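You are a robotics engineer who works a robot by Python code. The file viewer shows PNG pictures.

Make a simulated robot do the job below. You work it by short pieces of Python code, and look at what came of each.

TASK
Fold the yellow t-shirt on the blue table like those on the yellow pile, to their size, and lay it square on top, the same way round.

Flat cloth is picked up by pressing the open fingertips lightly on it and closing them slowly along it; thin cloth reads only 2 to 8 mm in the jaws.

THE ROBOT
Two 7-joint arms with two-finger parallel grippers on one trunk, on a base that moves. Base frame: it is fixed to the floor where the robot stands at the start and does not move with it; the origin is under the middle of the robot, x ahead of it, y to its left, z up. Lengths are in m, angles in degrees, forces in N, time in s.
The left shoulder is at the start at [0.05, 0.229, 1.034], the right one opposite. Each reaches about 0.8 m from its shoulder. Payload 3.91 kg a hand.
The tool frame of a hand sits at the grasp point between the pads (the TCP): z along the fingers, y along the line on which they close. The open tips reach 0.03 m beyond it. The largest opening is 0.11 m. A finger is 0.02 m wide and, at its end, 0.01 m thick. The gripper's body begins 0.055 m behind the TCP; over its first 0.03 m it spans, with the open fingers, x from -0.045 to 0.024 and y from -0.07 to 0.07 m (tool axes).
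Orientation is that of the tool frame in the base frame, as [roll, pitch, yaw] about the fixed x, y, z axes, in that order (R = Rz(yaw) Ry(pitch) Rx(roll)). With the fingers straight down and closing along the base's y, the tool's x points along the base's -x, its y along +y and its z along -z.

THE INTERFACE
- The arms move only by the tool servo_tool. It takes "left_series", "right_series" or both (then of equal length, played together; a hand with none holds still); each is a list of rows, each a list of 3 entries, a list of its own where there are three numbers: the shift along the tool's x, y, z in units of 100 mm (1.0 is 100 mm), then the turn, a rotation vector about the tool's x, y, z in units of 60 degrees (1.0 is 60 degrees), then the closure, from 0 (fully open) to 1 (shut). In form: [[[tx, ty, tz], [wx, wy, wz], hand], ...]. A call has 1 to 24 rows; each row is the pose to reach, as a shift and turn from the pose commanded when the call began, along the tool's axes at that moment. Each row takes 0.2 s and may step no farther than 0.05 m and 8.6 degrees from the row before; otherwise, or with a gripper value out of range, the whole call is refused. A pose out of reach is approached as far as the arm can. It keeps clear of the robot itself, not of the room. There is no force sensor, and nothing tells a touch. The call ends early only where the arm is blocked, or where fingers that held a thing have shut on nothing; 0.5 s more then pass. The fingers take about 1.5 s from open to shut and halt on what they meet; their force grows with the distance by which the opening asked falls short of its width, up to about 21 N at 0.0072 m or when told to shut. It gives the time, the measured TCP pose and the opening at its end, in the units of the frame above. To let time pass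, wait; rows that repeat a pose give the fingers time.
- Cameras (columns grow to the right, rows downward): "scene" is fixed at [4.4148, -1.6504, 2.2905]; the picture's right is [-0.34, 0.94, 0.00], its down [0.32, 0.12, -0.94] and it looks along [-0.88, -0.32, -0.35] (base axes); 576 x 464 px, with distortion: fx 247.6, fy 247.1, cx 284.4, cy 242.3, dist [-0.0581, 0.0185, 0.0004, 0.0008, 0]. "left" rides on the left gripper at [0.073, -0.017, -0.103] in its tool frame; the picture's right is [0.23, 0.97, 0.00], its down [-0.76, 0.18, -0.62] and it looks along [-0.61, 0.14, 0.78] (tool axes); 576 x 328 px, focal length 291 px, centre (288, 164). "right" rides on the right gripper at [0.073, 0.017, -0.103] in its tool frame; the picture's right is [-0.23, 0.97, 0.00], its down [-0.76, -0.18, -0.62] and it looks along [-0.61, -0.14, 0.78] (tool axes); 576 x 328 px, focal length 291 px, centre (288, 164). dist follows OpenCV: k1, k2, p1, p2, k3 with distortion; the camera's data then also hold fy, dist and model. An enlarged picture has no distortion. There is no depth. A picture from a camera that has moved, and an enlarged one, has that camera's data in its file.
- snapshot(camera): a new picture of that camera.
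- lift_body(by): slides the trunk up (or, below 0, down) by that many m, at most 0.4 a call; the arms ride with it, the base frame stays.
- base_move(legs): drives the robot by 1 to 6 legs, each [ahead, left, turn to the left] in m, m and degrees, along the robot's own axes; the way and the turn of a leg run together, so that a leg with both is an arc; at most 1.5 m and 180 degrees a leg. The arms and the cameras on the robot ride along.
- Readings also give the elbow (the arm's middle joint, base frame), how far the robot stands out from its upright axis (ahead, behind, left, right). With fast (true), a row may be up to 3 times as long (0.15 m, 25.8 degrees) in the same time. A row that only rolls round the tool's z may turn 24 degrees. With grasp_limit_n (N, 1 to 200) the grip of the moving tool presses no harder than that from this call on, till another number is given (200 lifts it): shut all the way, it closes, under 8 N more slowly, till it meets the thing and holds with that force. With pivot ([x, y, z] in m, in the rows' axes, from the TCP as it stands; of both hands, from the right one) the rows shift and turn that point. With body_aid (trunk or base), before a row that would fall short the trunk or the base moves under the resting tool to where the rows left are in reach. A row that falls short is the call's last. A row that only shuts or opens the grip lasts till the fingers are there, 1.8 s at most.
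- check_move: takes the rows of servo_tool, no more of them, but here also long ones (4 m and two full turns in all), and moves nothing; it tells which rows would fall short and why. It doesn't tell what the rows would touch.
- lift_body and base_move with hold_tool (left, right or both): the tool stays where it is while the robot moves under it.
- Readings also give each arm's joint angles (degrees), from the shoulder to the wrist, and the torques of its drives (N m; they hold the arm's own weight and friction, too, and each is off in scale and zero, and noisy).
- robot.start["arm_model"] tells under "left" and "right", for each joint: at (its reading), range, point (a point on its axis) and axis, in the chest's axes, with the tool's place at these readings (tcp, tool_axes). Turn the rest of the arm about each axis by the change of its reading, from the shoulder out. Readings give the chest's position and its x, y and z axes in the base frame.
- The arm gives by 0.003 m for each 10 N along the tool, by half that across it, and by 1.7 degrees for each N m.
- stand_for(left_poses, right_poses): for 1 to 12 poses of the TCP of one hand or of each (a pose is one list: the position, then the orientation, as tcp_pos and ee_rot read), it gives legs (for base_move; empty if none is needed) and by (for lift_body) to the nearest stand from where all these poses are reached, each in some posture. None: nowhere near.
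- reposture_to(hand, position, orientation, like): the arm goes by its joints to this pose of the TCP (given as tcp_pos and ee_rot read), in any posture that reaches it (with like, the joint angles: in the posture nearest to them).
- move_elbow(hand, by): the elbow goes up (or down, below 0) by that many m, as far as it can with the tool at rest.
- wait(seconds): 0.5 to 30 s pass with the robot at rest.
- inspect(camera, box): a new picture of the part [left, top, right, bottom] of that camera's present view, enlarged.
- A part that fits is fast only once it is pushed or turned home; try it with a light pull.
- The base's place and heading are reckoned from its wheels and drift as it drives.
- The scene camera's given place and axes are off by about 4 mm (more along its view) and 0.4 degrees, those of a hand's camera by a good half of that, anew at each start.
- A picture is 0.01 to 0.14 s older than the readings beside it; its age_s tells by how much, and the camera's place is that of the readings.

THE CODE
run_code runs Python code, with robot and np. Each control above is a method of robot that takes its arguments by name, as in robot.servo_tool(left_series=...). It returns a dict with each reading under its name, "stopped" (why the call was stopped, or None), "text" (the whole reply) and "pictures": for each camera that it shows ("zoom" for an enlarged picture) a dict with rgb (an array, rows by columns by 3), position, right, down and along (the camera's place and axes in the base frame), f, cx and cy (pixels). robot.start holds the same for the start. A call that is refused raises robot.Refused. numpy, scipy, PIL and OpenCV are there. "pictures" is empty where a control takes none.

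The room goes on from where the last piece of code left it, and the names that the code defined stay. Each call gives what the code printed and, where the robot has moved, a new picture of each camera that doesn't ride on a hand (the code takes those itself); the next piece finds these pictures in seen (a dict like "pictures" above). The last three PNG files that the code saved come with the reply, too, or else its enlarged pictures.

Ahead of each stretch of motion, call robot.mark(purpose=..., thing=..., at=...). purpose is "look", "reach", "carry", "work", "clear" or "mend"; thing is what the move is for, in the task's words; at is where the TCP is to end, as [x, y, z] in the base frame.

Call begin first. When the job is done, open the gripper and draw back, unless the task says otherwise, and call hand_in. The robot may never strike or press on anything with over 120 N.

Request:
begin()

```text
The code runs in /workdir/runs/start0.
t: 0.0
left_tcp_pos: [0.3367, 0.1112, 1.1417]
left_ee_rot: [-179.4, -0.1, -179.9]
left_opening: 0.11
left_joint angles: [150.1, 30.5, -108.3, 98.3, -37.9, 98.2, -116.7]
left_joint torques: [7.93, -1.52, 2.72, -5.01, 0.01, -0.05, 0.02]
left_elbow: [0.1931, 0.3699, 1.271]
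right_tcp_pos: [0.3719, -0.1935, 1.0749]
right_ee_rot: [179.6, -0.3, -179.7]
right_opening: 0.11
right_joint angles: [141.8, 44.9, -110.7, 106.2, -51.0, 97.4, -123.0]
right_joint torques: [9.16, -3.82, 4.75, -3.54, -0.02, 0.08, 0.08]
right_elbow: [0.2, -0.4352, 1.2128]
trunk travel left (down, up): [-0.254, 0.249]
robot x, y, heading: [0.001, -0.0014, 0.2]
stands out: [0.42, 0.3, 0.44, 0.5]
chest position: [0.0001, -0.0001, 1.0344]
chest axes: [[1.0, 0.0, 0.0], [0.0, 1.0, 0.0], [0.0, 0.0, 1.0]]
at 0 s; pictures: scene
```

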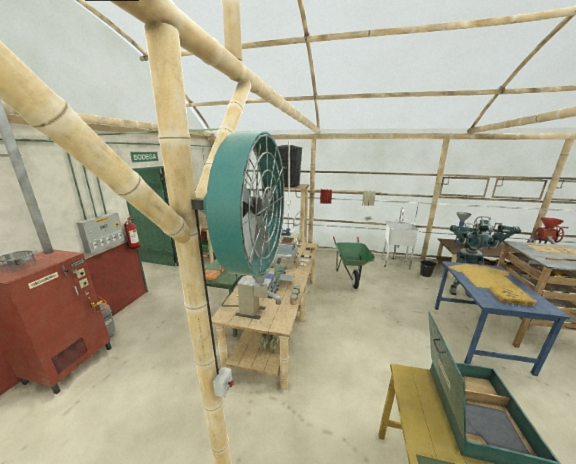

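```python
from PIL import Image
import cv2
def save(p,name,scale=1):
    im=Image.fromarray(np.asarray(p['rgb']).astype(np.uint8))
    if scale!=1: im=im.resize((int(im.width*scale),int(im.height*scale)),Image.LANCZOS)
    im.save(name)
r=robot.inspect(camera='scene',box=[420,230,576,380])
z=r['pictures']['zoom']; save(z,'z.png'); print({k:v for k,v in z.items() if k!='rgb'}, z['rgb'].shape)
for c in ['left','right']:
    r=robot.snapshot(camera=c); p=r['pictures'][c]; save(p,c+'.png',1.5); print({k:v for k,v in p.items() if k!='rgb'})
print(robot.start['arm_model'])
print(robot.start.keys())
```

```text
{'position': array([ 4.4148, -1.6504,  2.2905]), 'right': array([-0.3444,  0.9388,  0.    ]), 'down': array([ 0.3241,  0.1189, -0.9385]), 'along': array([-0.8811, -0.3232, -0.3452]), 'f': 727.4, 'cx': -360.3, 'cy': 38.1, 'age_s': 0.063} (461, 576, 3)
{'position': array([0.2634, 0.0954, 1.2444]), 'right': array([-0.2291,  0.9734, -0.0103]), 'down': array([0.762 , 0.1859, 0.6203]), 'along': array([ 0.6057,  0.1343, -0.7843]), 'f': 291.1, 'cx': 288.0, 'cy': 164.0, 'age_s': 0.027}
{'position': array([ 0.2996, -0.1767,  1.1779]), 'right': array([0.2213, 0.9752, 0.0045]), 'down': array([ 0.7654, -0.1766,  0.6188]), 'along': array([ 0.6043, -0.1335, -0.7855]), 'f': 291.1, 'cx': 288.0, 'cy': 164.0, 'age_s': 0.027}
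{'left': {'at': [150.09, 30.51, -108.34, 98.32, -37.87, 98.16, -116.68], 'range': [[-66.0, 170.0], [-23.0, 147.0], [-147.0, 147.0], [2.0, 144.0], [-164.0, 164.0], [-115.0, 115.0], [-172.0, 172.0]], 'point': [[0.05, 0.1646, 0.0], [0.05, 0.229, 0.0], [0.0899, 0.2762, 0.0695], [0.1934, 0.37, 0.2367], [0.2462, 0.293, 0.2667], [0.3371, 0.1129, 0.2973], [0.337, 0.1124, 0.2423]], 'axis': [[0.0, -1.0, 0.0], [-0.8668, 0.0, 0.4986], [-0.4295, -0.5077, -0.7468], [0.7431, 0.2711, -0.6117], [-0.4456, 0.8826, -0.1501], [0.8931, 0.4498, -0.0062], [0.0018, 0.0101, 0.9999]], 'slides': [False, False, False, False, False, False, False], 'tcp': [0.3367, 0.111, 0.1073], 'tool_axes': [[-1.0, -0.001, 0.0018], [-0.001, 0.9999, -0.0101], [-0.0018, -0.0101, -0.9999]]}, 'right': {'at': [141.77, 44.91, -110.73, 106.23, -50.99, 97.45, -123.03], 'range': [[-66.0, 170.0], [-23.0, 147.0], [-147.0, 147.0], [2.0, 144.0], [-164.0, 164.0], [-115.0, 115.0], [-172.0, 172.0]], 'point': [[0.05, -0.1646, 0.0], [0.05, -0.229, 0.0], [0.0908, -0.2947, 0.0517], [0.1996, -0.4346, 0.1785], [0.2634, -0.3645, 0.2035], [0.3729, -0.1944, 0.2305], [0.3726, -0.1941, 0.1755]], 'axis': [[0.0, -1.0, 0.0], [0.7855, 0.0, -0.6188], [0.4383, -0.706, 0.5563], [-0.5801, 0.2507, 0.775], [0.5367, 0.8333, 0.1322], [-0.8412, 0.5406, 0.0077], [-0.0051, 0.0063, -1.0]], 'slides': [False, False, False, False, False, False, False], 'tcp': [0.3719, -0.1933, 0.0405], 'tool_axes': [[-1.0, -0.0053, 0.005], [-0.0053, 1.0, 0.0063], [-0.0051, 0.0063, -1.0]]}}
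dict_keys(['stopped', 'text', 't', 'left_tcp_pos', 'left_ee_rot', 'left_opening', 'left_joint angles', 'left_joint torques', 'left_elbow', 'right_tcp_pos', 'right_ee_rot', 'right_opening', 'right_joint angles', 'right_joint torques', 'right_elbow', 'trunk travel left (down, up)', 'robot x, y, heading', 'stands out', 'chest position', 'chest axes', 'pictures', 'arm_model'])
at 0 s; pictures: z.png, left.png, right.png
```

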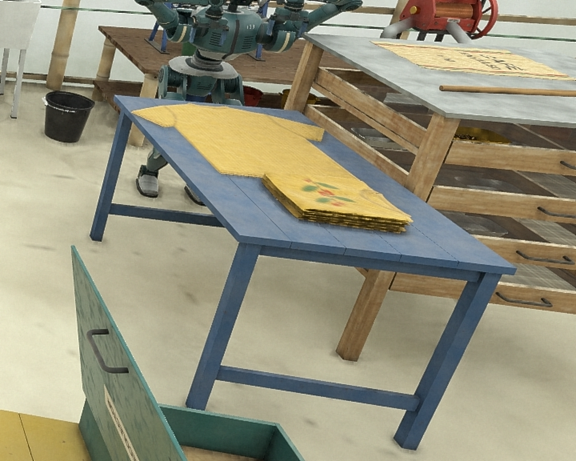

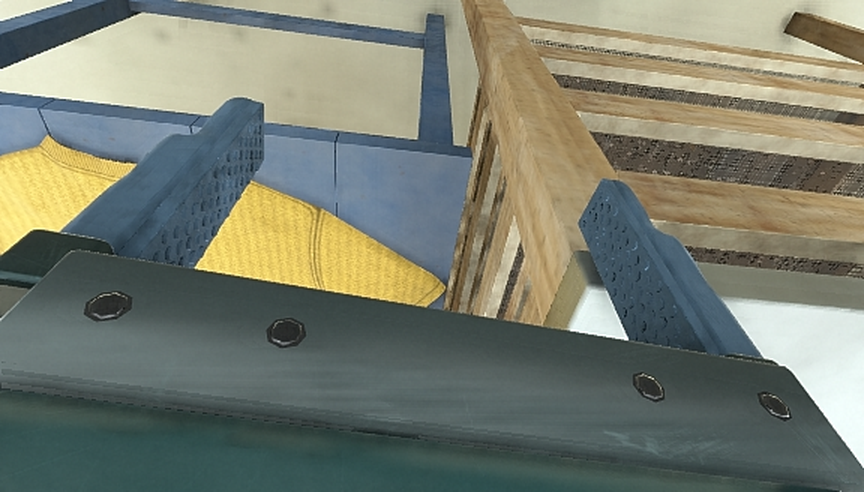

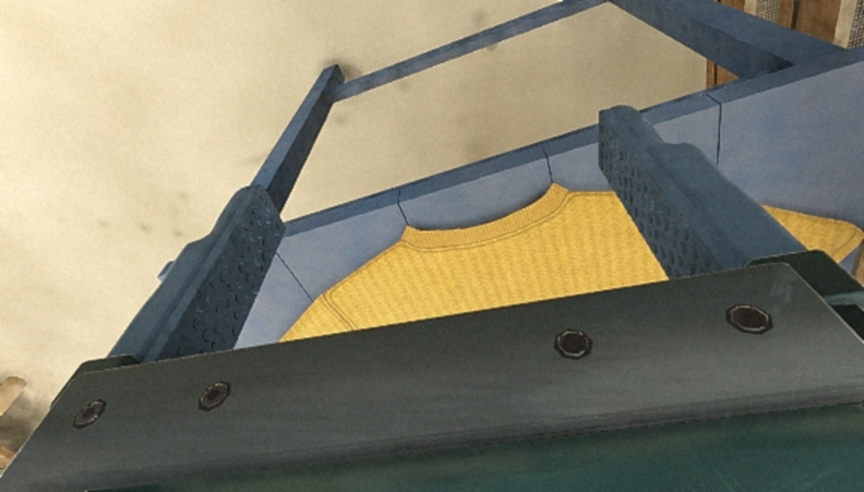

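```python
Z={}
def zoom(name,box,cam='scene',scale=1.6):
    r=robot.inspect(camera=cam,box=box); z=r['pictures']['zoom']; Z[name]=z; save(z,name+'.png',scale); print(name,{k:v for k,v in z.items() if k!='rgb'}, z['rgb'].shape); return z
zoom('a',[440,245,536,322])
zoom('b',[480,275,544,325])
zoom('c',[400,180,576,380])
```

```text
a {'position': array([ 4.4148, -1.6504,  2.2905]), 'right': array([-0.3444,  0.9388,  0.    ]), 'down': array([ 0.3241,  0.1189, -0.9385]), 'along': array([-0.8811, -0.3232, -0.3452]), 'f': 1376.0, 'cx': -881.5, 'cy': -8.5, 'age_s': 0.063} (461, 576, 3)
b {'position': array([ 4.4148, -1.6504,  2.2905]), 'right': array([-0.3444,  0.9388,  0.    ]), 'down': array([ 0.3241,  0.1189, -0.9385]), 'along': array([-0.8811, -0.3232, -0.3452]), 'f': 2055.3, 'cx': -1671.5, 'cy': -268.2, 'age_s': 0.063} (461, 576, 3)
c {'position': array([ 4.4148, -1.6504,  2.2905]), 'right': array([-0.3444,  0.9388,  0.    ]), 'down': array([ 0.3241,  0.1189, -0.9385]), 'along': array([-0.8811, -0.3232, -0.3452]), 'f': 545.3, 'cx': -125.9, 'cy': 144.0, 'age_s': 0.063} (461, 576, 3)
at 0 s; pictures: a.png, b.png, c.png
```

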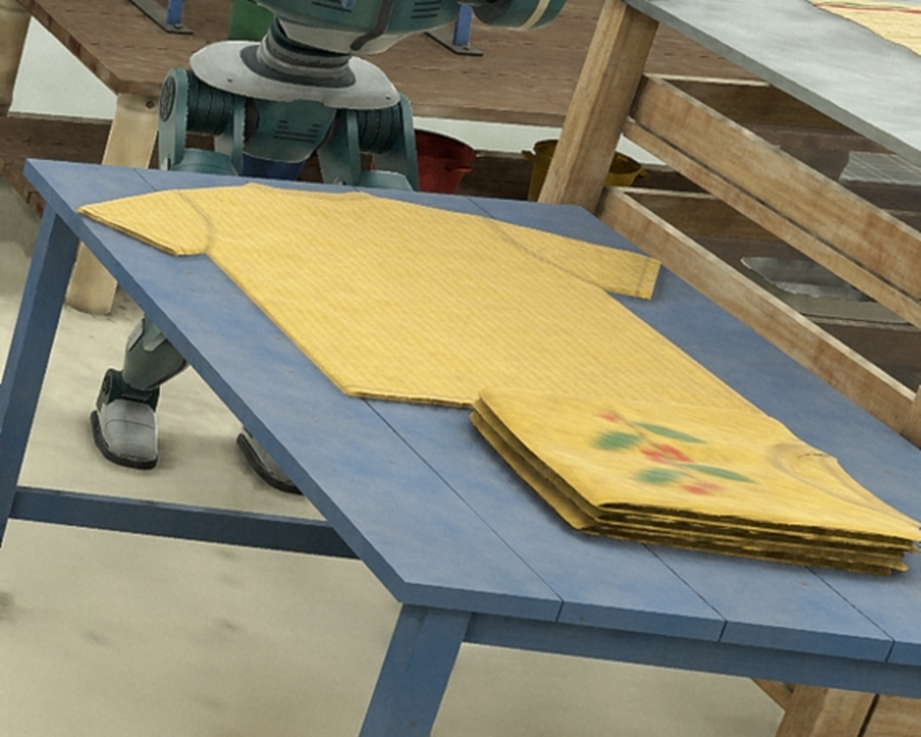

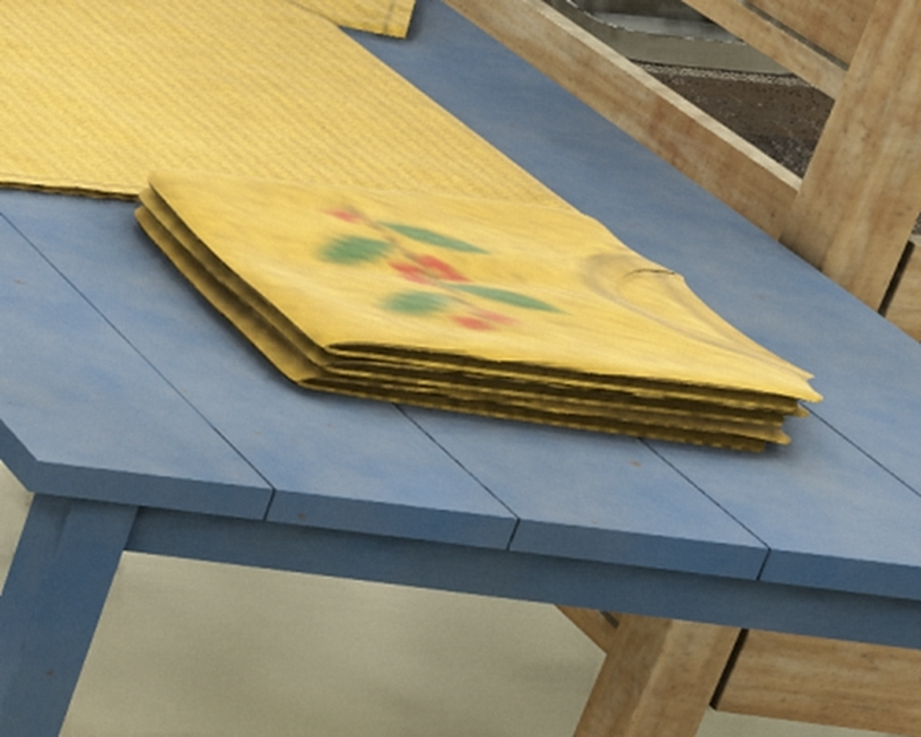

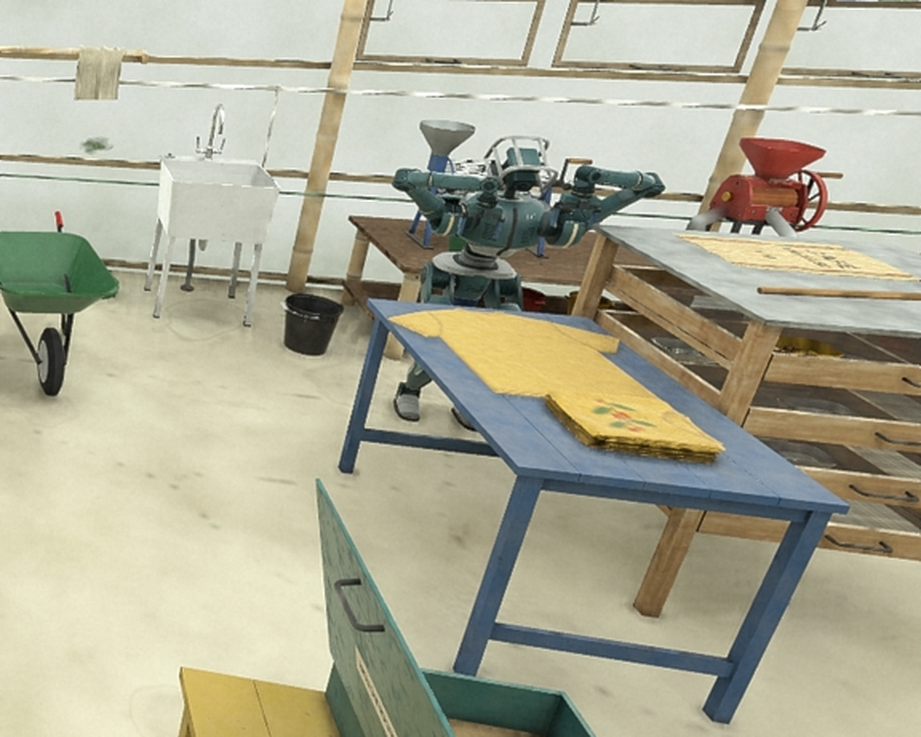

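```python
def ray(p,u,v):
    d=np.array(p['along'])+np.array(p['right'])*(u-p['cx'])/p['f']+np.array(p['down'])*(v-p['cy'])/p.get('fy',p['f'])
    return np.array(p['position']),d/np.linalg.norm(d)
def hit(p,u,v,z):
    o,d=ray(p,u,v); return o+d*(z-o[2])/d[2]
def proj(p,X):
    X=np.asarray(X,float)-np.array(p['position']); zz=X@np.array(p['along'])
    return np.stack([p['cx']+p['f']*(X@np.array(p['right']))/zz, p['cy']+p['f']*(X@np.array(p['down']))/zz],-1)
def tri(obs):
    A=np.zeros((3,3));b=np.zeros(3)
    rs=[ray(*o) for o in obs]
    for o,d in rs:
        M=np.eye(3)-np.outer(d,d);A+=M;b+=M@o
    X=np.linalg.solve(A,b)
    return X,[np.linalg.norm(np.cross(X-o,d)) for o,d in rs]
np.set_printoptions(precision=4,suppress=True)
L0=robot.snapshot(camera='left')['pictures']['left'];R0=robot.snapshot(camera='right')['pictures']['right']
c=Z['c']
for n,(u,v) in dict(fl=(463,680),fr=(718,722),bl=(346,473)).items(): print(n,hit(c,u/1.6,v/1.6,0))
a=Z['a']
# collar points
print(tri([(a,251/1.6,183/1.6),(R0,408/1.5,226/1.5)]))
print(tri([(a,364/1.6,192/1.6),(R0,555/1.5,183/1.5)]))
print(tri([(L0,48/1.5,135/1.5),(R0,555/1.5,183/1.5)]))
print(tri([(a,661/1.6,260/1.6),(L0,446/1.5,288/1.5)]))
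print(tri([(a,585/1.6,207/1.6),(L0,470/1.5,155/1.5)]))
```

```text
fl [ 1.7165 -0.3985  0.    ]
fr [1.6331 0.2709 0.    ]
bl [ 0.6093 -0.5209  0.    ]
(array([ 0.555 , -0.2675,  0.8005]), [np.float64(0.008347793437319515), np.float64(0.008347793437319591)])
(array([ 0.5341, -0.1133,  0.8038]), [np.float64(0.00819665173835519), np.float64(0.008196651738355305)])
(array([ 0.4429, -0.135 ,  0.9623]), [np.float64(0.005045948171451942), np.float64(0.005045948171452079)])
(array([0.6671, 0.2027, 0.806 ]), [np.float64(0.0037049538457918623), np.float64(0.003704953845792089)])
(array([0.4715, 0.183 , 0.7984]), [np.float64(0.00032827442071751197), np.float64(0.00032827442071752216)])
at 0 s; pictures: none, as the robot has not moved
```

```python
from PIL import ImageDraw
def topview(p,z,x0,x1,y0,y1,res=0.002,grid=0.1,name=None):
    # image: up = +x, left = +y
    xs=np.arange(x1,x0,-res); ys=np.arange(y1,y0,-res)
    X,Y=np.meshgrid(xs,ys,indexing='ij')
    P=np.stack([X,Y,np.full_like(X,z)],-1)
    uv=proj(p,P).astype(np.float32)
    zz=(P-np.array(p['position']))@np.array(p['along'])
    uv[zz<0.01]=-10
    im=cv2.remap(np.asarray(p['rgb']).astype(np.uint8),uv[...,0]-0.5,uv[...,1]-0.5,cv2.INTER_CUBIC)
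    I=Image.fromarray(im); 
    if grid:
        d=ImageDraw.Draw(I,'RGBA')
        for gx in np.arange(np.ceil(x0/grid)*grid,x1,grid):
            r=(x1-gx)/res; d.line([(0,r),(I.width,r)],fill=(255,255,255,70)); d.text((2,r-11),f'{gx:.2f}',fill=(255,0,0,255))
        for gy in np.arange(np.ceil(y0/grid)*grid,y1,grid):
            cc=(y1-gy)/res; d.line([(cc,0),(cc,I.height)],fill=(255,255,255,70)); d.text((cc+2,2),f'{gy:.2f}',fill=(255,0,0,255))
    if name: I.save(name)
    return I
zoom('d',[436,250,576,340])
topview(Z['d'],0.8,0.3,2.0,-0.8,0.6,name='t1.png')
A=topview(L0,0.8,0.3,0.9,-0.7,0.5,res=0.0012);B=topview(R0,0.8,0.3,0.9,-0.7,0.5,res=0.0012)
I=Image.new('RGB',(A.width,A.height*2));I.paste(A,(0,0));I.paste(B,(0,A.height));I.save('t2.png')
```

```text
d {'position': array([ 4.4148, -1.6504,  2.2905]), 'right': array([-0.3444,  0.9388,  0.    ]), 'down': array([ 0.3241,  0.1189, -0.9385]), 'along': array([-0.8811, -0.3232, -0.3452]), 'f': 950.1, 'cx': -592.7, 'cy': 19.4, 'age_s': 0.063} (461, 576, 3)
at 0 s; pictures: d.png, t1.png, t2.png
```

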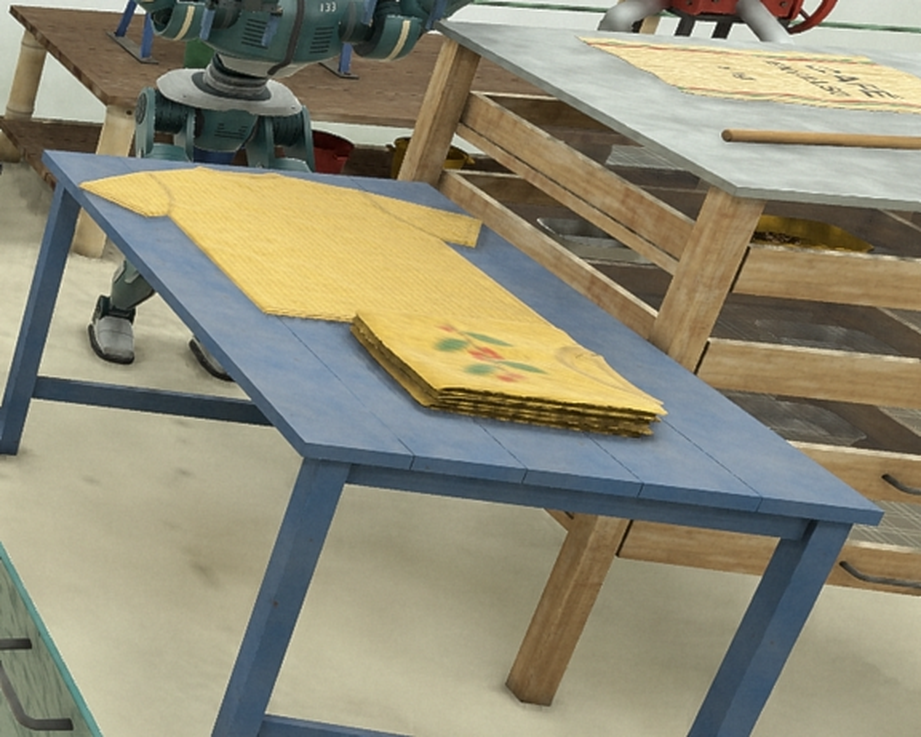

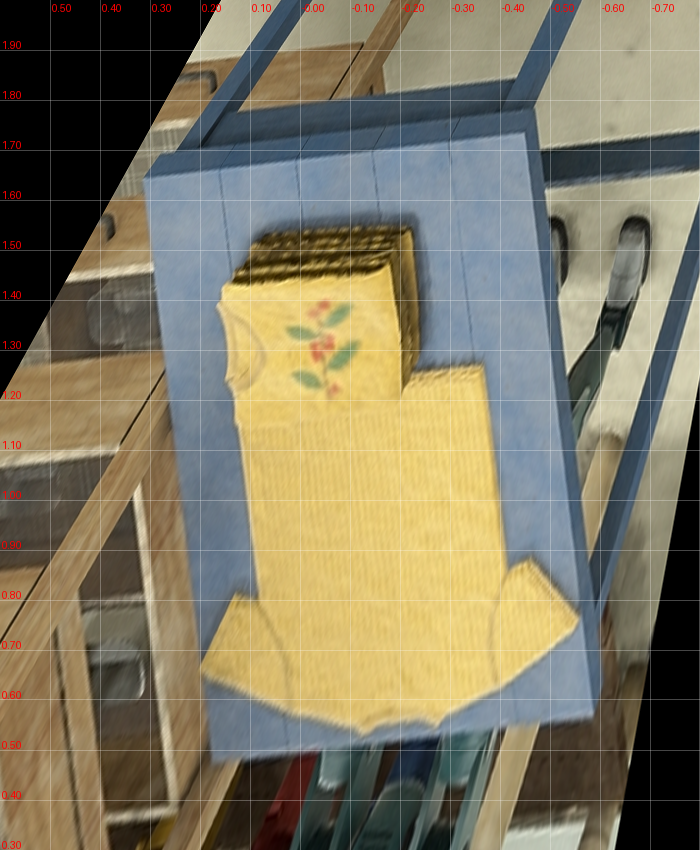

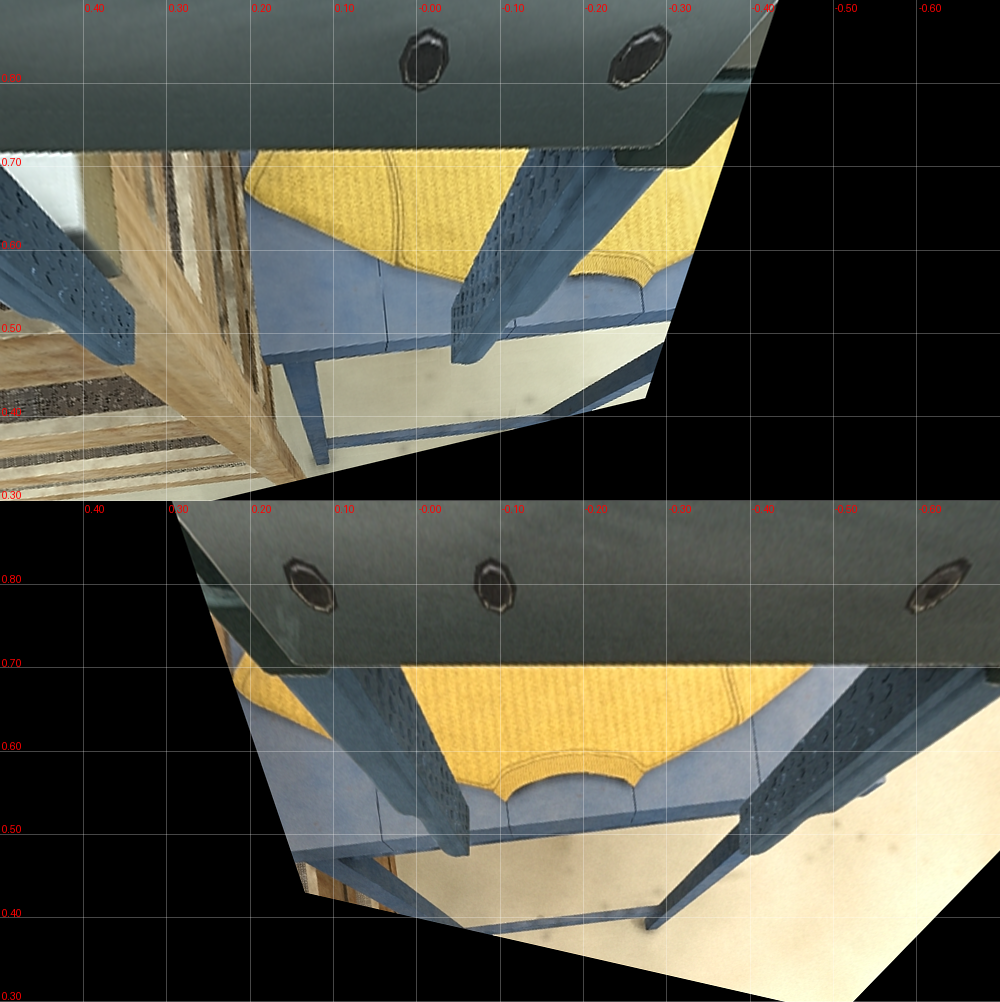

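```python
zoom('e',[445,205,535,300])
zoom('f',[505,288,541,314])
zoom('g',[484,280,520,310])
```

```text
e {'position': array([ 4.4148, -1.6504,  2.2905]), 'right': array([-0.3444,  0.9388,  0.    ]), 'down': array([ 0.3241,  0.1189, -0.9385]), 'along': array([-0.8811, -0.3232, -0.3452]), 'f': 1149.9, 'cx': -698.7, 'cy': 181.2, 'age_s': 0.063} (461, 576, 3)
f {'position': array([ 4.4148, -1.6504,  2.2905]), 'right': array([-0.3444,  0.9388,  0.    ]), 'down': array([ 0.3241,  0.1189, -0.9385]), 'along': array([-0.8811, -0.3232, -0.3452]), 'f': 3580.7, 'cx': -3298.0, 'cy': -653.5, 'age_s': 0.063} (461, 576, 3)
g {'position': array([ 4.4148, -1.6504,  2.2905]), 'right': array([-0.3444,  0.9388,  0.    ]), 'down': array([ 0.3241,  0.1189, -0.9385]), 'along': array([-0.8811, -0.3232, -0.3452]), 'f': 3580.7, 'cx': -2970.3, 'cy': -560.1, 'age_s': 0.063} (461, 576, 3)
at 0 s; pictures: e.png, f.png, g.png
```

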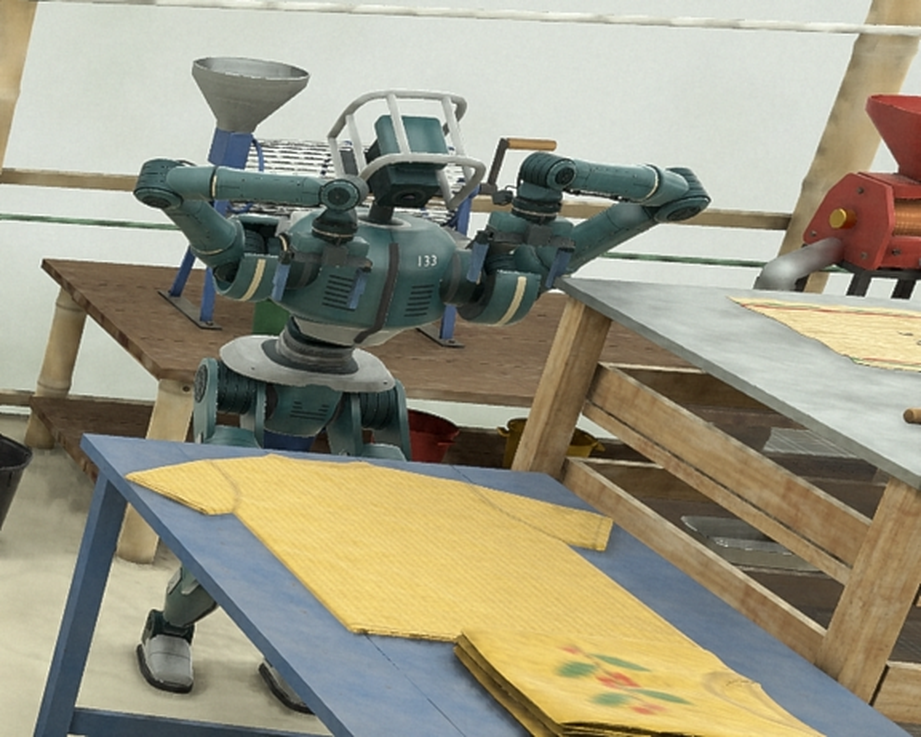

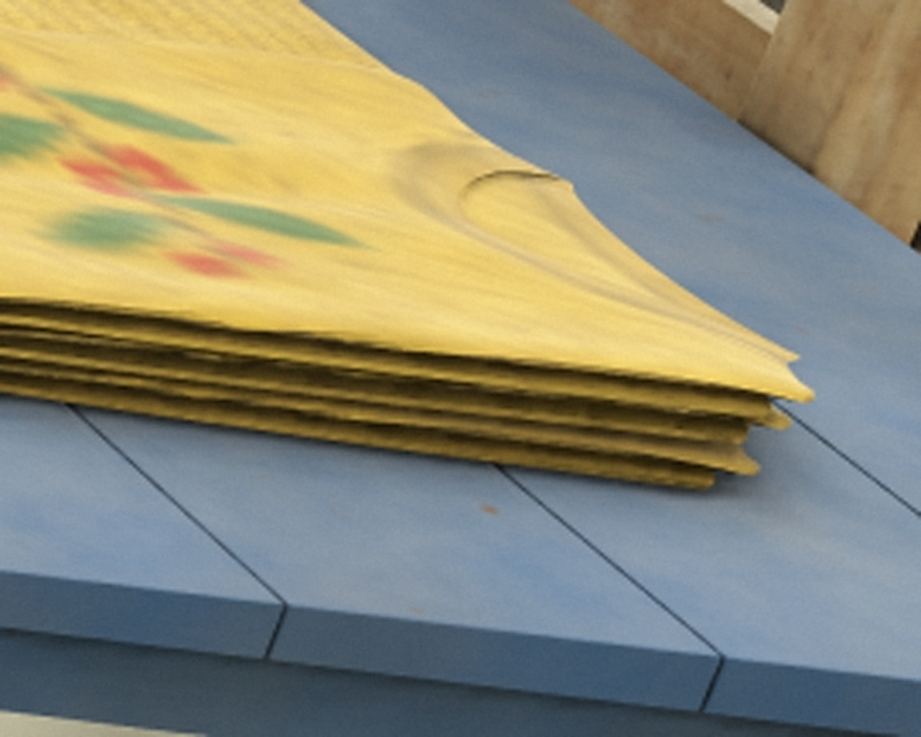

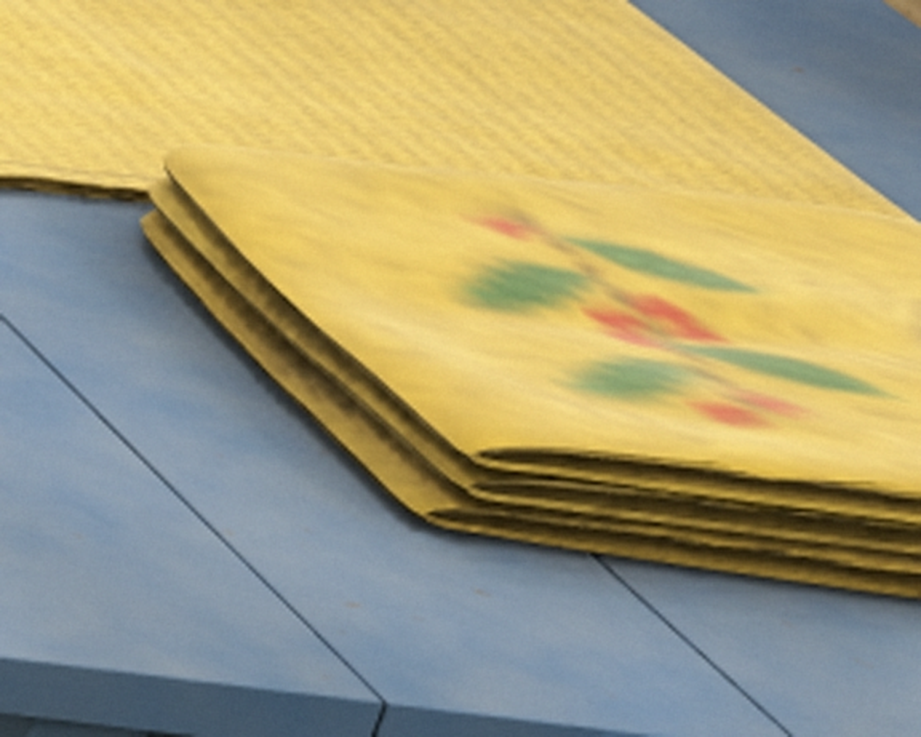

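```python
d=Z['d']
cn={k:hit(d,u/1.6,v/1.6,0.8) for k,(u,v) in dict(nr=(44,152),nl=(430,183),fr=(305,446),fl=(883,511)).items()}
print(cn)
e1=(cn['fr']-cn['nr'])+(cn['fl']-cn['nl']); e2=(cn['nl']-cn['nr'])+(cn['fl']-cn['fr'])
print(np.degrees(np.arctan2(e1[1],e1[0])),np.degrees(np.arctan2(e2[1],e2[0]))-90,np.linalg.norm(e1)/2,np.linalg.norm(e2)/2)
def Rz(a):
    a=np.radians(a); return np.array([[np.cos(a),-np.sin(a),0],[np.sin(a),np.cos(a),0],[0,0,1]])
class Fr:
    def __init__(s,o,a): s.o=np.array([o[0],o[1],0.]); s.a=a; s.R=Rz(a)
    def w(s,P): return np.asarray(P,float)@s.R.T+s.o
    def t(s,P): return (np.asarray(P,float)-s.o)@s.R
    def cam(s,p):
        q=dict(p); q['position']=s.t(p['position'])
        for k in ['right','down','along']: q[k]=np.array(p[k])@s.R
        return q
TS=Fr(cn['nr'],6.6)   # table frame as the scene camera sees it
def tview(p,z,u0,u1,v0,v1,res=0.0012,grid=0.05,name=None,lab=2):
    # p in table frame; image right=+u, up=+v
    us=np.arange(u0,u1,res)+res/2; vs=np.arange(v1,v0,-res)-res/2
    U,V=np.meshgrid(us,vs)
    P=np.stack([U,V,np.full_like(U,z)],-1)
    uv=proj(p,P).astype(np.float32)
    zz=(P-np.array(p['position']))@np.array(p['along']); uv[zz<0.01]=-10
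    im=cv2.remap(np.asarray(p['rgb']).astype(np.uint8),uv[...,0]-0.5,uv[...,1]-0.5,cv2.INTER_CUBIC)
    I=Image.fromarray(im)
    if grid:
        dr=ImageDraw.Draw(I,'RGBA')
        for k in range(int(np.ceil(u0/grid)),int(np.floor(u1/grid))+1):
            c_=(k*grid-u0)/res; dr.line([(c_,0),(c_,I.height)],fill=(255,255,255,90 if k%lab==0 else 35))
            if k%lab==0: dr.text((c_+2,2),f'{k*grid:.2f}',fill=(255,0,0,255))
        for k in range(int(np.ceil(v0/grid)),int(np.floor(v1/grid))+1):
            r_=(v1-k*grid)/res; dr.line([(0,r_),(I.width,r_)],fill=(255,255,255,90 if k%lab==0 else 35))
            if k%lab==0: dr.text((2,r_-11),f'{k*grid:.2f}',fill=(255,0,0,255))
    if name: I.save(name)
    return I
tview(TS.cam(Z['a']),0.805,-0.05,1.2,-0.05,0.85,name='t1.png')
tview(TS.cam(Z['b']),0.848,0.65,1.15,0.15,0.7,res=0.0007,name='t2.png')
c=Z['c']
for n,(u,v) in dict(bucket=(308,352),brownleg=(395,358),sink=(247,326),barrow=(50,395),rackleg=(648,615)).items(): print(n,hit(c,u/1.6,v/1.6,0))
S0=robot.start['pictures']['scene']
print('yellow table leg',hit(S0,381,438,0))
print('rack top corners', [hit(d,u/1.6,v/1.6,zz) for (u,v) in [(437,20),(735,187)] for zz in (1.1,1.15)])
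```

```text
{'nr': array([ 0.5805, -0.5887,  0.8   ]), 'nl': array([0.4732, 0.1826, 0.8   ]), 'fr': array([ 1.7466, -0.4527,  0.8   ]), 'fl': array([1.6414, 0.3136, 0.8   ])}
6.526593848413543 7.8672980291680545 1.1747418903465932 0.7760611876151222
bucket [-0.5753 -0.4881  0.    ]
brownleg [-0.661  -0.0554  0.    ]
sink [-0.8131 -0.7693  0.    ]
barrow [ 0.3833 -1.7829  0.    ]
rackleg [1.1747 0.291  0.    ]
yellow table leg [ 2.8181 -1.3616  0.    ]
rack top corners [array([0.2025, 0.2194, 1.1   ]), array([0.3794, 0.1409, 1.15  ]), array([1.1001, 0.3142, 1.1   ]), array([1.2393, 0.2317, 1.15  ])]
at 0 s; pictures: t1.png, t2.png
```

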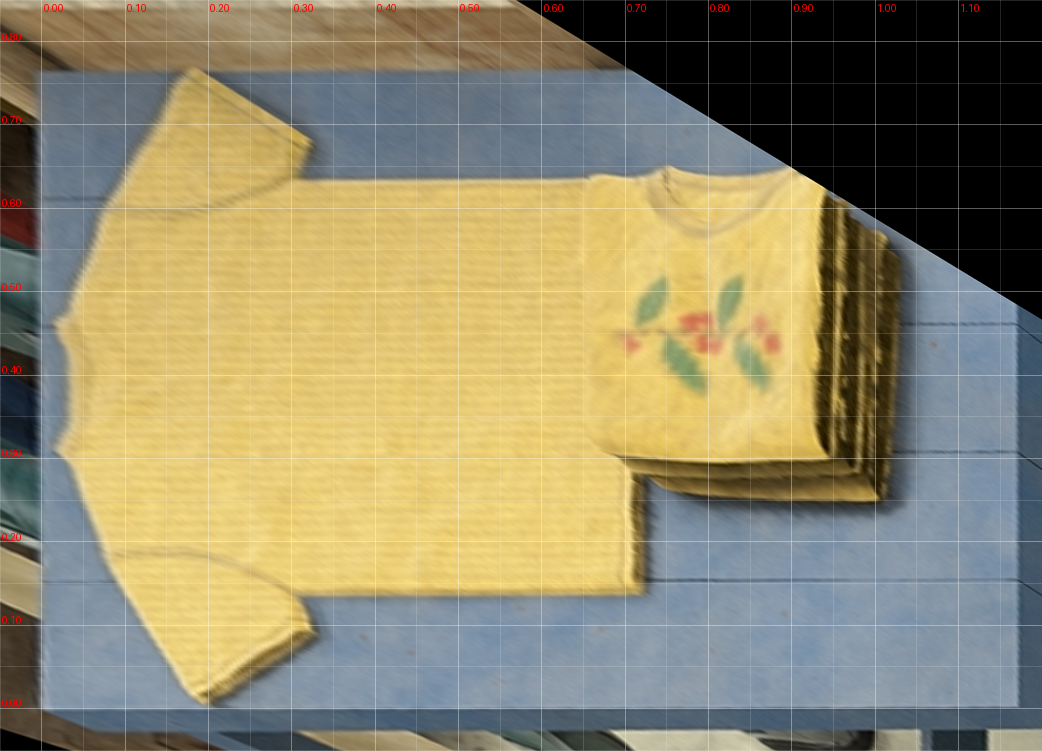

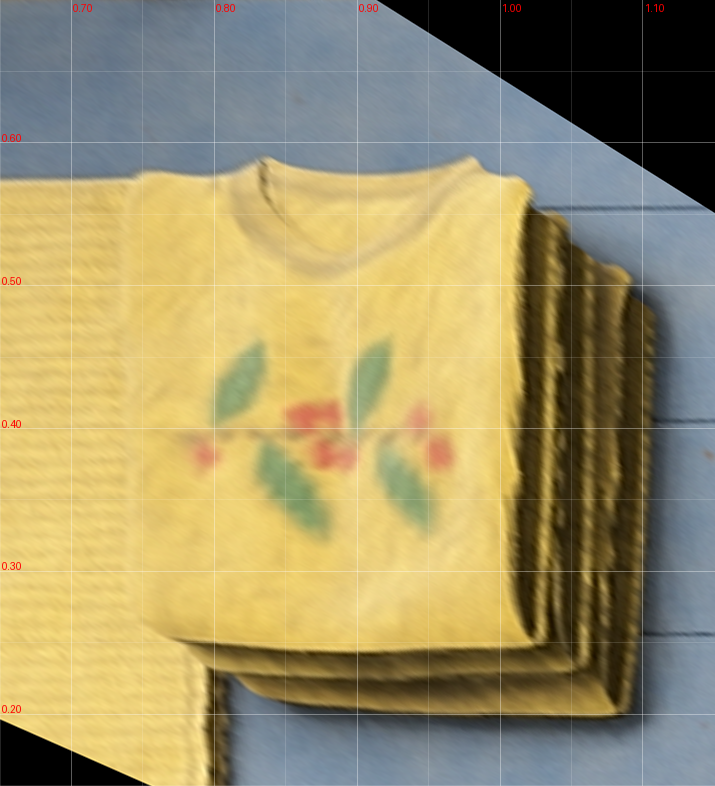

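```python
from scipy.spatial.transform import Rotation as Rot, Slerp
from scipy.optimize import least_squares
AM=robot.start['arm_model']
def fk(h,q,full=False):
    m=AM[h]; R=np.eye(3); t=np.zeros(3); pts=[]
    for i in range(7):
        p=np.array(m['point'][i]); a=np.array(m['axis'][i]); a=a/np.linalg.norm(a)
        pts.append(R@p+t)
        th=np.radians(q[i]-m['at'][i]); K=np.array([[0,-a[2],a[1]],[a[2],0,-a[0]],[-a[1],a[0],0]])
        Ri=np.eye(3)+np.sin(th)*K+(1-np.cos(th))*K@K
        t=R@(p-Ri@p)+t; R=R@Ri
    P=R@np.array(m['tcp'])+t; O=R@np.array(m['tool_axes']).T
    return (P,O,pts) if full else (P,O)
def ik(h,P,O,q0=None,wreg=0.0004):
    m=AM[h]; q0=np.array(m['at'] if q0 is None else q0,float); rg=np.array(m['range'])
    def f(q):
        p,o=fk(h,q); return np.r_[(p-P)*10,Rot.from_matrix(o@O.T).as_rotvec()*3,(q-q0)*wreg*0.1]
    s=least_squares(f,np.clip(q0,rg[:,0]+2.1,rg[:,1]-2.1),bounds=(rg[:,0]+2,rg[:,1]-2),x_scale=50,max_nfev=60)
    p,o=fk(h,s.x); return s.x,np.linalg.norm(p-P),np.degrees(Rot.from_matrix(o@O.T).magnitude())
for h in ['left','right']:
    P,O,pts=fk(h,AM[h]['at'],True); print(h,np.linalg.norm(pts[3]-pts[1]),np.linalg.norm(pts[5]-pts[3]),np.linalg.norm(P-pts[5]))
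DOWN=np.array([[-1,0,0],[0,1,0],[0,0,-1.]])
def Rax(ax,a): return Rot.from_rotvec(np.radians(a)*np.array(ax,float)/np.linalg.norm(ax)).as_matrix()
def ori(yaw=0,fwd=0,left=0):
    # robot axes: yaw about vertical first, then fingers lean forward / to the left
    return Rax([1,0,0],left)@Rax([0,1,0],-fwd)@Rz(yaw)@DOWN
print(ori(0,30,0)[:,2],ori(0,0,30)[:,2])
# reach scan, chest frame, TCP at world z=0.835
for h,sg in [('left',1),('right',-1)]:
  for yaw in [0,90*sg]:
    for fwd in [-30,0,30,45]:
        row=''
        for x in np.arange(0.15,0.86,0.05):
            q0=np.array(AM[h]['at']); q0[6]+=abs(yaw)
            q,e,ea=ik(h,np.array([x,0.25*sg,0.835-1.034]),ori(yaw,fwd),q0)
            row+=f'{x:.2f}'+('+ ' if e<0.002 and ea<1 else '- ')
        print(h,yaw,fwd,row)
  break
```

```text
left 0.3105985350899131 0.3007032756722148 0.19000992079362594
right 0.3106666541487837 0.3007206843567632 0.19000581570046746
[ 0.5    0.    -0.866] [ 0.     0.5   -0.866]
left 0 -30 0.15- 0.20+ 0.25+ 0.30+ 0.35+ 0.40+ 0.45+ 0.50+ 0.55+ 0.60- 0.65- 0.70- 0.75- 0.80- 0.85- 
left 0 0 0.15- 0.20- 0.25- 0.30+ 0.35+ 0.40+ 0.45+ 0.50+ 0.55+ 0.60+ 0.65+ 0.70- 0.75- 0.80- 0.85- 
left 0 30 0.15- 0.20- 0.25- 0.30- 0.35- 0.40+ 0.45+ 0.50+ 0.55+ 0.60+ 0.65+ 0.70+ 0.75+ 0.80- 0.85- 
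left 0 45 0.15- 0.20- 0.25- 0.30- 0.35- 0.40- 0.45+ 0.50+ 0.55+ 0.60+ 0.65+ 0.70+ 0.75+ 0.80- 0.85- 
left 90 -30 0.15- 0.20+ 0.25+ 0.30+ 0.35+ 0.40+ 0.45+ 0.50+ 0.55+ 0.60- 0.65- 0.70- 0.75- 0.80- 0.85- 
left 90 0 0.15- 0.20- 0.25- 0.30+ 0.35+ 0.40+ 0.45+ 0.50+ 0.55+ 0.60+ 0.65+ 0.70- 0.75- 0.80- 0.85- 
left 90 30 0.15- 0.20- 0.25- 0.30- 0.35- 0.40+ 0.45+ 0.50+ 0.55+ 0.60+ 0.65+ 0.70+ 0.75+ 0.80- 0.85- 
left 90 45 0.15- 0.20- 0.25- 0.30- 0.35- 0.40- 0.45+ 0.50+ 0.55+ 0.60+ 0.65+ 0.70+ 0.75+ 0.80- 0.85-
at 0 s; pictures: none, as the robot has not moved
```

```python
def twist(p0,p1):
    th=np.radians(p1[2]-p0[2]); dd=Rz(-p0[2])[:2,:2]@(np.array(p1[:2])-np.array(p0[:2]))
    if abs(th)<1e-5: return [float(dd[0]),float(dd[1]),0.0]
    V=np.array([[np.sin(th),-(1-np.cos(th))],[1-np.cos(th),np.sin(th)]])/th
    a=np.linalg.solve(V,dd); return [float(a[0]),float(a[1]),float(np.degrees(th))]
def along_twist(p0,leg,s):
    th=np.radians(leg[2])*s
    V=np.array([[np.sin(th),-(1-np.cos(th))],[1-np.cos(th),np.sin(th)]])/th if abs(th)>1e-6 else np.eye(2)
    return np.r_[np.array(p0[:2])+Rz(p0[2])[:2,:2]@V@np.array(leg[:2])*s,p0[2]+leg[2]*s]
ST=dict(robot.start)
def upd(r):
    global ST
    ST=r; return r
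def show(r=None):
    r=r or ST
    print('stopped',r['stopped'],'t',r['t'],'base',r['robot x, y, heading'],'chest z',r['chest position'][2],'out',r['stands out'])
    for h in ['left','right']: print(h,r[h+'_tcp_pos'],r[h+'_ee_rot'],'open',r[h+'_opening'],'q',r[h+'_joint angles'],'tau',r[h+'_joint torques'])
g=TS.w([0.45,-0.42,0]); P2=[g[0],g[1],96.6]; P1=[0.16,-0.68,26]; P0=ST['robot x, y, heading']
l1=twist(P0,P1); l2=twist(P1,P2); print(l1,l2)
for p0,l in [(P0,l1),(P1,l2)]:
    for s in np.linspace(0.2,1,5):
        p=along_twist(p0,l,s); t=TS.t([p[0],p[1],0]); print(p,t[:2],np.hypot(min(t[0],0),min(t[1],0)))
robot.mark(purpose='reach',thing='yellow t-shirt',at=TS.w([0.21,0.06,0.83]).tolist())
r=upd(robot.base_move(legs=[l1])); show()
L1=robot.snapshot(camera='left')['pictures']['left'];R1=robot.snapshot(camera='right')['pictures']['right']
save(L1,'left.png',1.5);save(R1,'right.png',1.5)
```

```text
[0.0010655814133579613, -0.7029011210828869, 25.8] [0.21247620918328305, -0.996845456603851, 70.6]
[ 0.008  -0.1418  5.36  ] [-0.5173  0.5098] 0.5173217767230559
[ 0.0277 -0.2809 10.52  ] [-0.5138  0.3693] 0.5138223936871005
[ 0.0597 -0.4177 15.68  ] [-0.4977  0.2297] 0.49770196324174526
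[ 0.1039 -0.5511 20.84  ] [-0.4691  0.0921] 0.46909114375204425
[ 0.16 -0.68 26.  ] [-0.4282 -0.0424] 0.43031260218296025
[ 0.304  -0.8235 40.12  ] [-0.3017 -0.2015] 0.3627806507743315
[ 0.4787 -0.9276 54.24  ] [-0.1401 -0.325 ] 0.3538938106154309
[ 0.6735 -0.9859 68.36  ] [ 0.0467 -0.4053] 0.4052989332329247
[ 0.8766 -0.995  82.48  ] [ 0.2474 -0.4376] 0.4376241750373875
[ 1.0758 -0.9542 96.6   ] [ 0.45 -0.42] 0.41999999999999993
stopped None t 6.5 base [0.1606, -0.6934, 26.3] chest z 1.0345 out [0.42, 0.3, 0.44, 0.5]
left [0.4116, -0.4449, 1.1417] [-179.4, -0.1, -153.7] open 0.11 q [150.1, 30.5, -108.3, 98.3, -37.9, 98.2, -116.7] tau [7.71, -1.48, 2.86, -5.33, 0.04, 0.01, 0.0]
right [0.5779, -0.7022, 1.075] [179.6, -0.3, -153.4] open 0.11 q [141.8, 44.9, -110.7, 106.2, -51.0, 97.4, -123.0] tau [9.16, -3.9, 4.82, -3.57, -0.03, 0.08, 0.09]
at 7 s; pictures: scene, left.png, right.png
```

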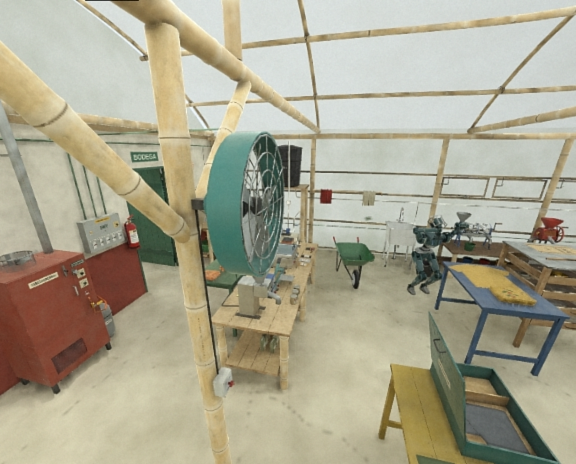

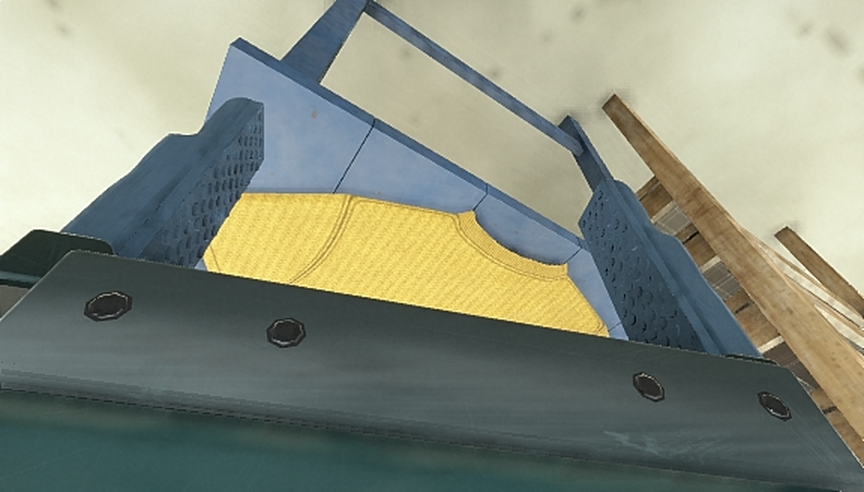

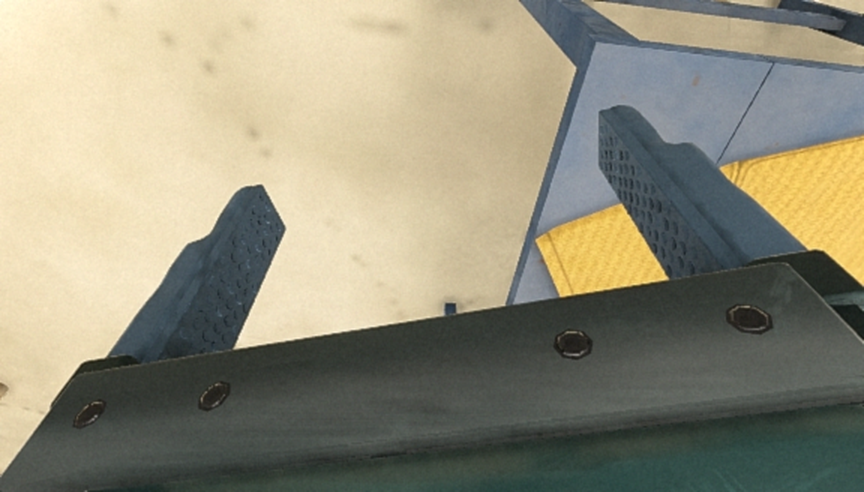

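```python
print('corner',tri([(L1,233/1.5,44/1.5),(R1,596/1.5,42/1.5)]))
print('spot',tri([(L1,314/1.5,115/1.5),(R1,696/1.5,80/1.5)]))
print('plank',tri([(L1,374/1.5,121/1.5),(R1,773/1.5,63/1.5)]))
zoom('e',[400,205,490,305])
A=tview(TS.cam(L1),0.8,-0.1,0.4,-0.1,0.6,res=0.001);B=tview(TS.cam(R1),0.8,-0.1,0.4,-0.1,0.6,res=0.001)
def hcat(ims,name):
    I=Image.new('RGB',(sum(i.width for i in ims),max(i.height for i in ims)));x=0
    for i in ims: I.paste(i,(x,0));x+=i.width
    I.save(name)
def vcat(ims,name):
    I=Image.new('RGB',(max(i.width for i in ims),sum(i.height for i in ims)));y=0
    for i in ims: I.paste(i,(0,y));y+=i.height
    I.save(name)
hcat([A,B],'t2.png')
```

```text
corner (array([ 0.5587, -0.5714,  0.8045]), [np.float64(0.0016340395034799104), np.float64(0.0016340395034797203)])
spot (array([ 0.567 , -0.4781,  0.809 ]), [np.float64(0.0002600328506876433), np.float64(0.0002600328506875264)])
plank (array([ 0.5378, -0.4246,  0.8049]), [np.float64(0.0037819945222258354), np.float64(0.003781994522225849)])
e {'position': array([ 4.4148, -1.6504,  2.2905]), 'right': array([-0.3444,  0.9388,  0.    ]), 'down': array([ 0.3241,  0.1189, -0.9385]), 'along': array([-0.8811, -0.3232, -0.3452]), 'f': 1101.8, 'cx': -444.7, 'cy': 172.0, 'age_s': 0.058} (461, 576, 3)
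at 7 s; pictures: e.png, t2.png
```

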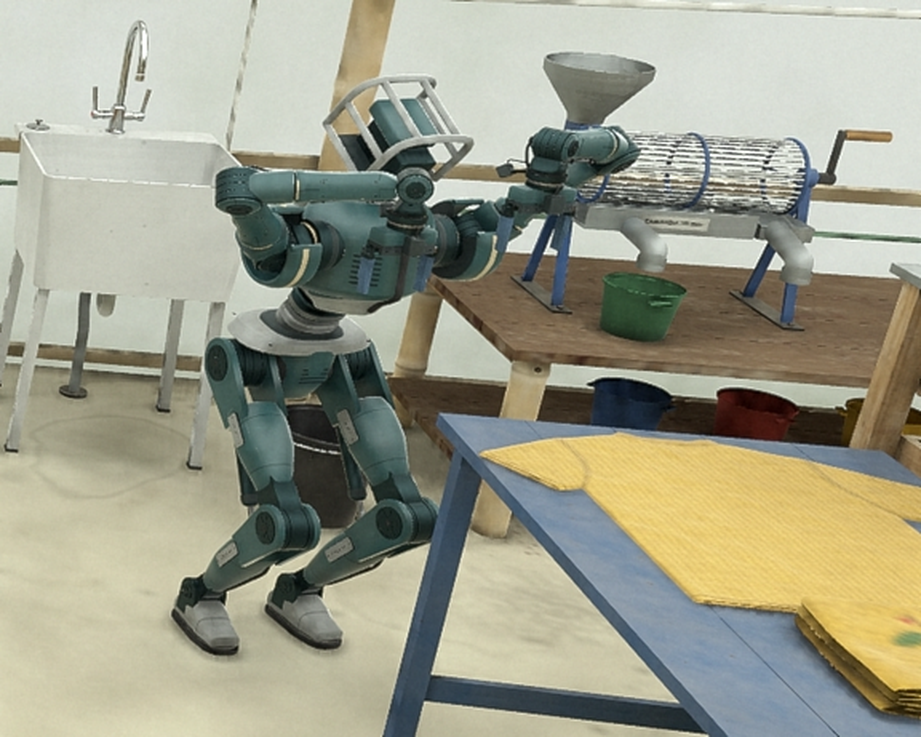

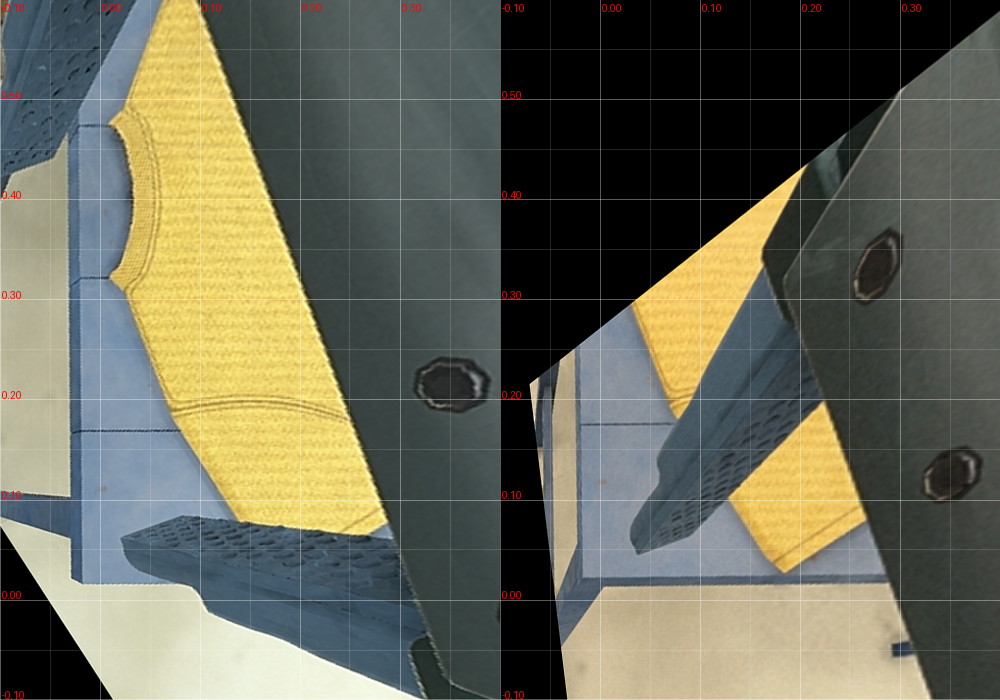

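```python
g=TS.w([0.435,-0.405,0]); P2=[g[0],g[1],96.6]
l2=twist(ST['robot x, y, heading'],P2); print(l2)
r=upd(robot.base_move(legs=[l2])); show()
def snaps():
    return robot.snapshot(camera='left')['pictures']['left'],robot.snapshot(camera='right')['pictures']['right']
L2,R2=snaps()
A=tview(TS.cam(L2),0.805,-0.1,0.9,-0.1,0.4,res=0.001);B=tview(TS.cam(R2),0.805,-0.1,0.9,-0.1,0.4,res=0.001)
vcat([A,B],'t2.png')
def pim(p,s=1.5):
    im=Image.fromarray(np.asarray(p['rgb']).astype(np.uint8)); return im.resize((int(im.width*s),int(im.height*s)),Image.LANCZOS)
vcat([pim(L2),pim(R2)],'hands.png')
zoom('e',[440,215,576,335])
```

```text
[0.22585430024715863, -0.967191991188169, 70.3]
stopped None t 15.3 base [1.0687, -0.9467, 97.5] chest z 1.0345 out [0.42, 0.3, 0.44, 0.5]
left [0.9162, -0.6246, 1.1417] [-179.4, -0.1, -82.5] open 0.11 q [150.1, 30.5, -108.3, 98.3, -37.9, 98.2, -116.7] tau [7.74, -1.54, 3.11, -4.98, 0.0, -0.08, 0.02]
right [1.2132, -0.5501, 1.0749] [179.6, -0.3, -82.3] open 0.11 q [141.8, 44.9, -110.7, 106.2, -51.0, 97.5, -123.0] tau [9.19, -3.7, 4.8, -3.47, -0.03, 0.07, 0.1]
e {'position': array([ 4.4148, -1.6504,  2.2905]), 'right': array([-0.3444,  0.9388,  0.    ]), 'down': array([ 0.3241,  0.1189, -0.9385]), 'along': array([-0.8811, -0.3232, -0.3452]), 'f': 907.8, 'cx': -561.3, 'cy': 105.3, 'age_s': 0.1} (461, 576, 3)
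at 15 s; pictures: scene, t2.png, hands.png, e.png
```

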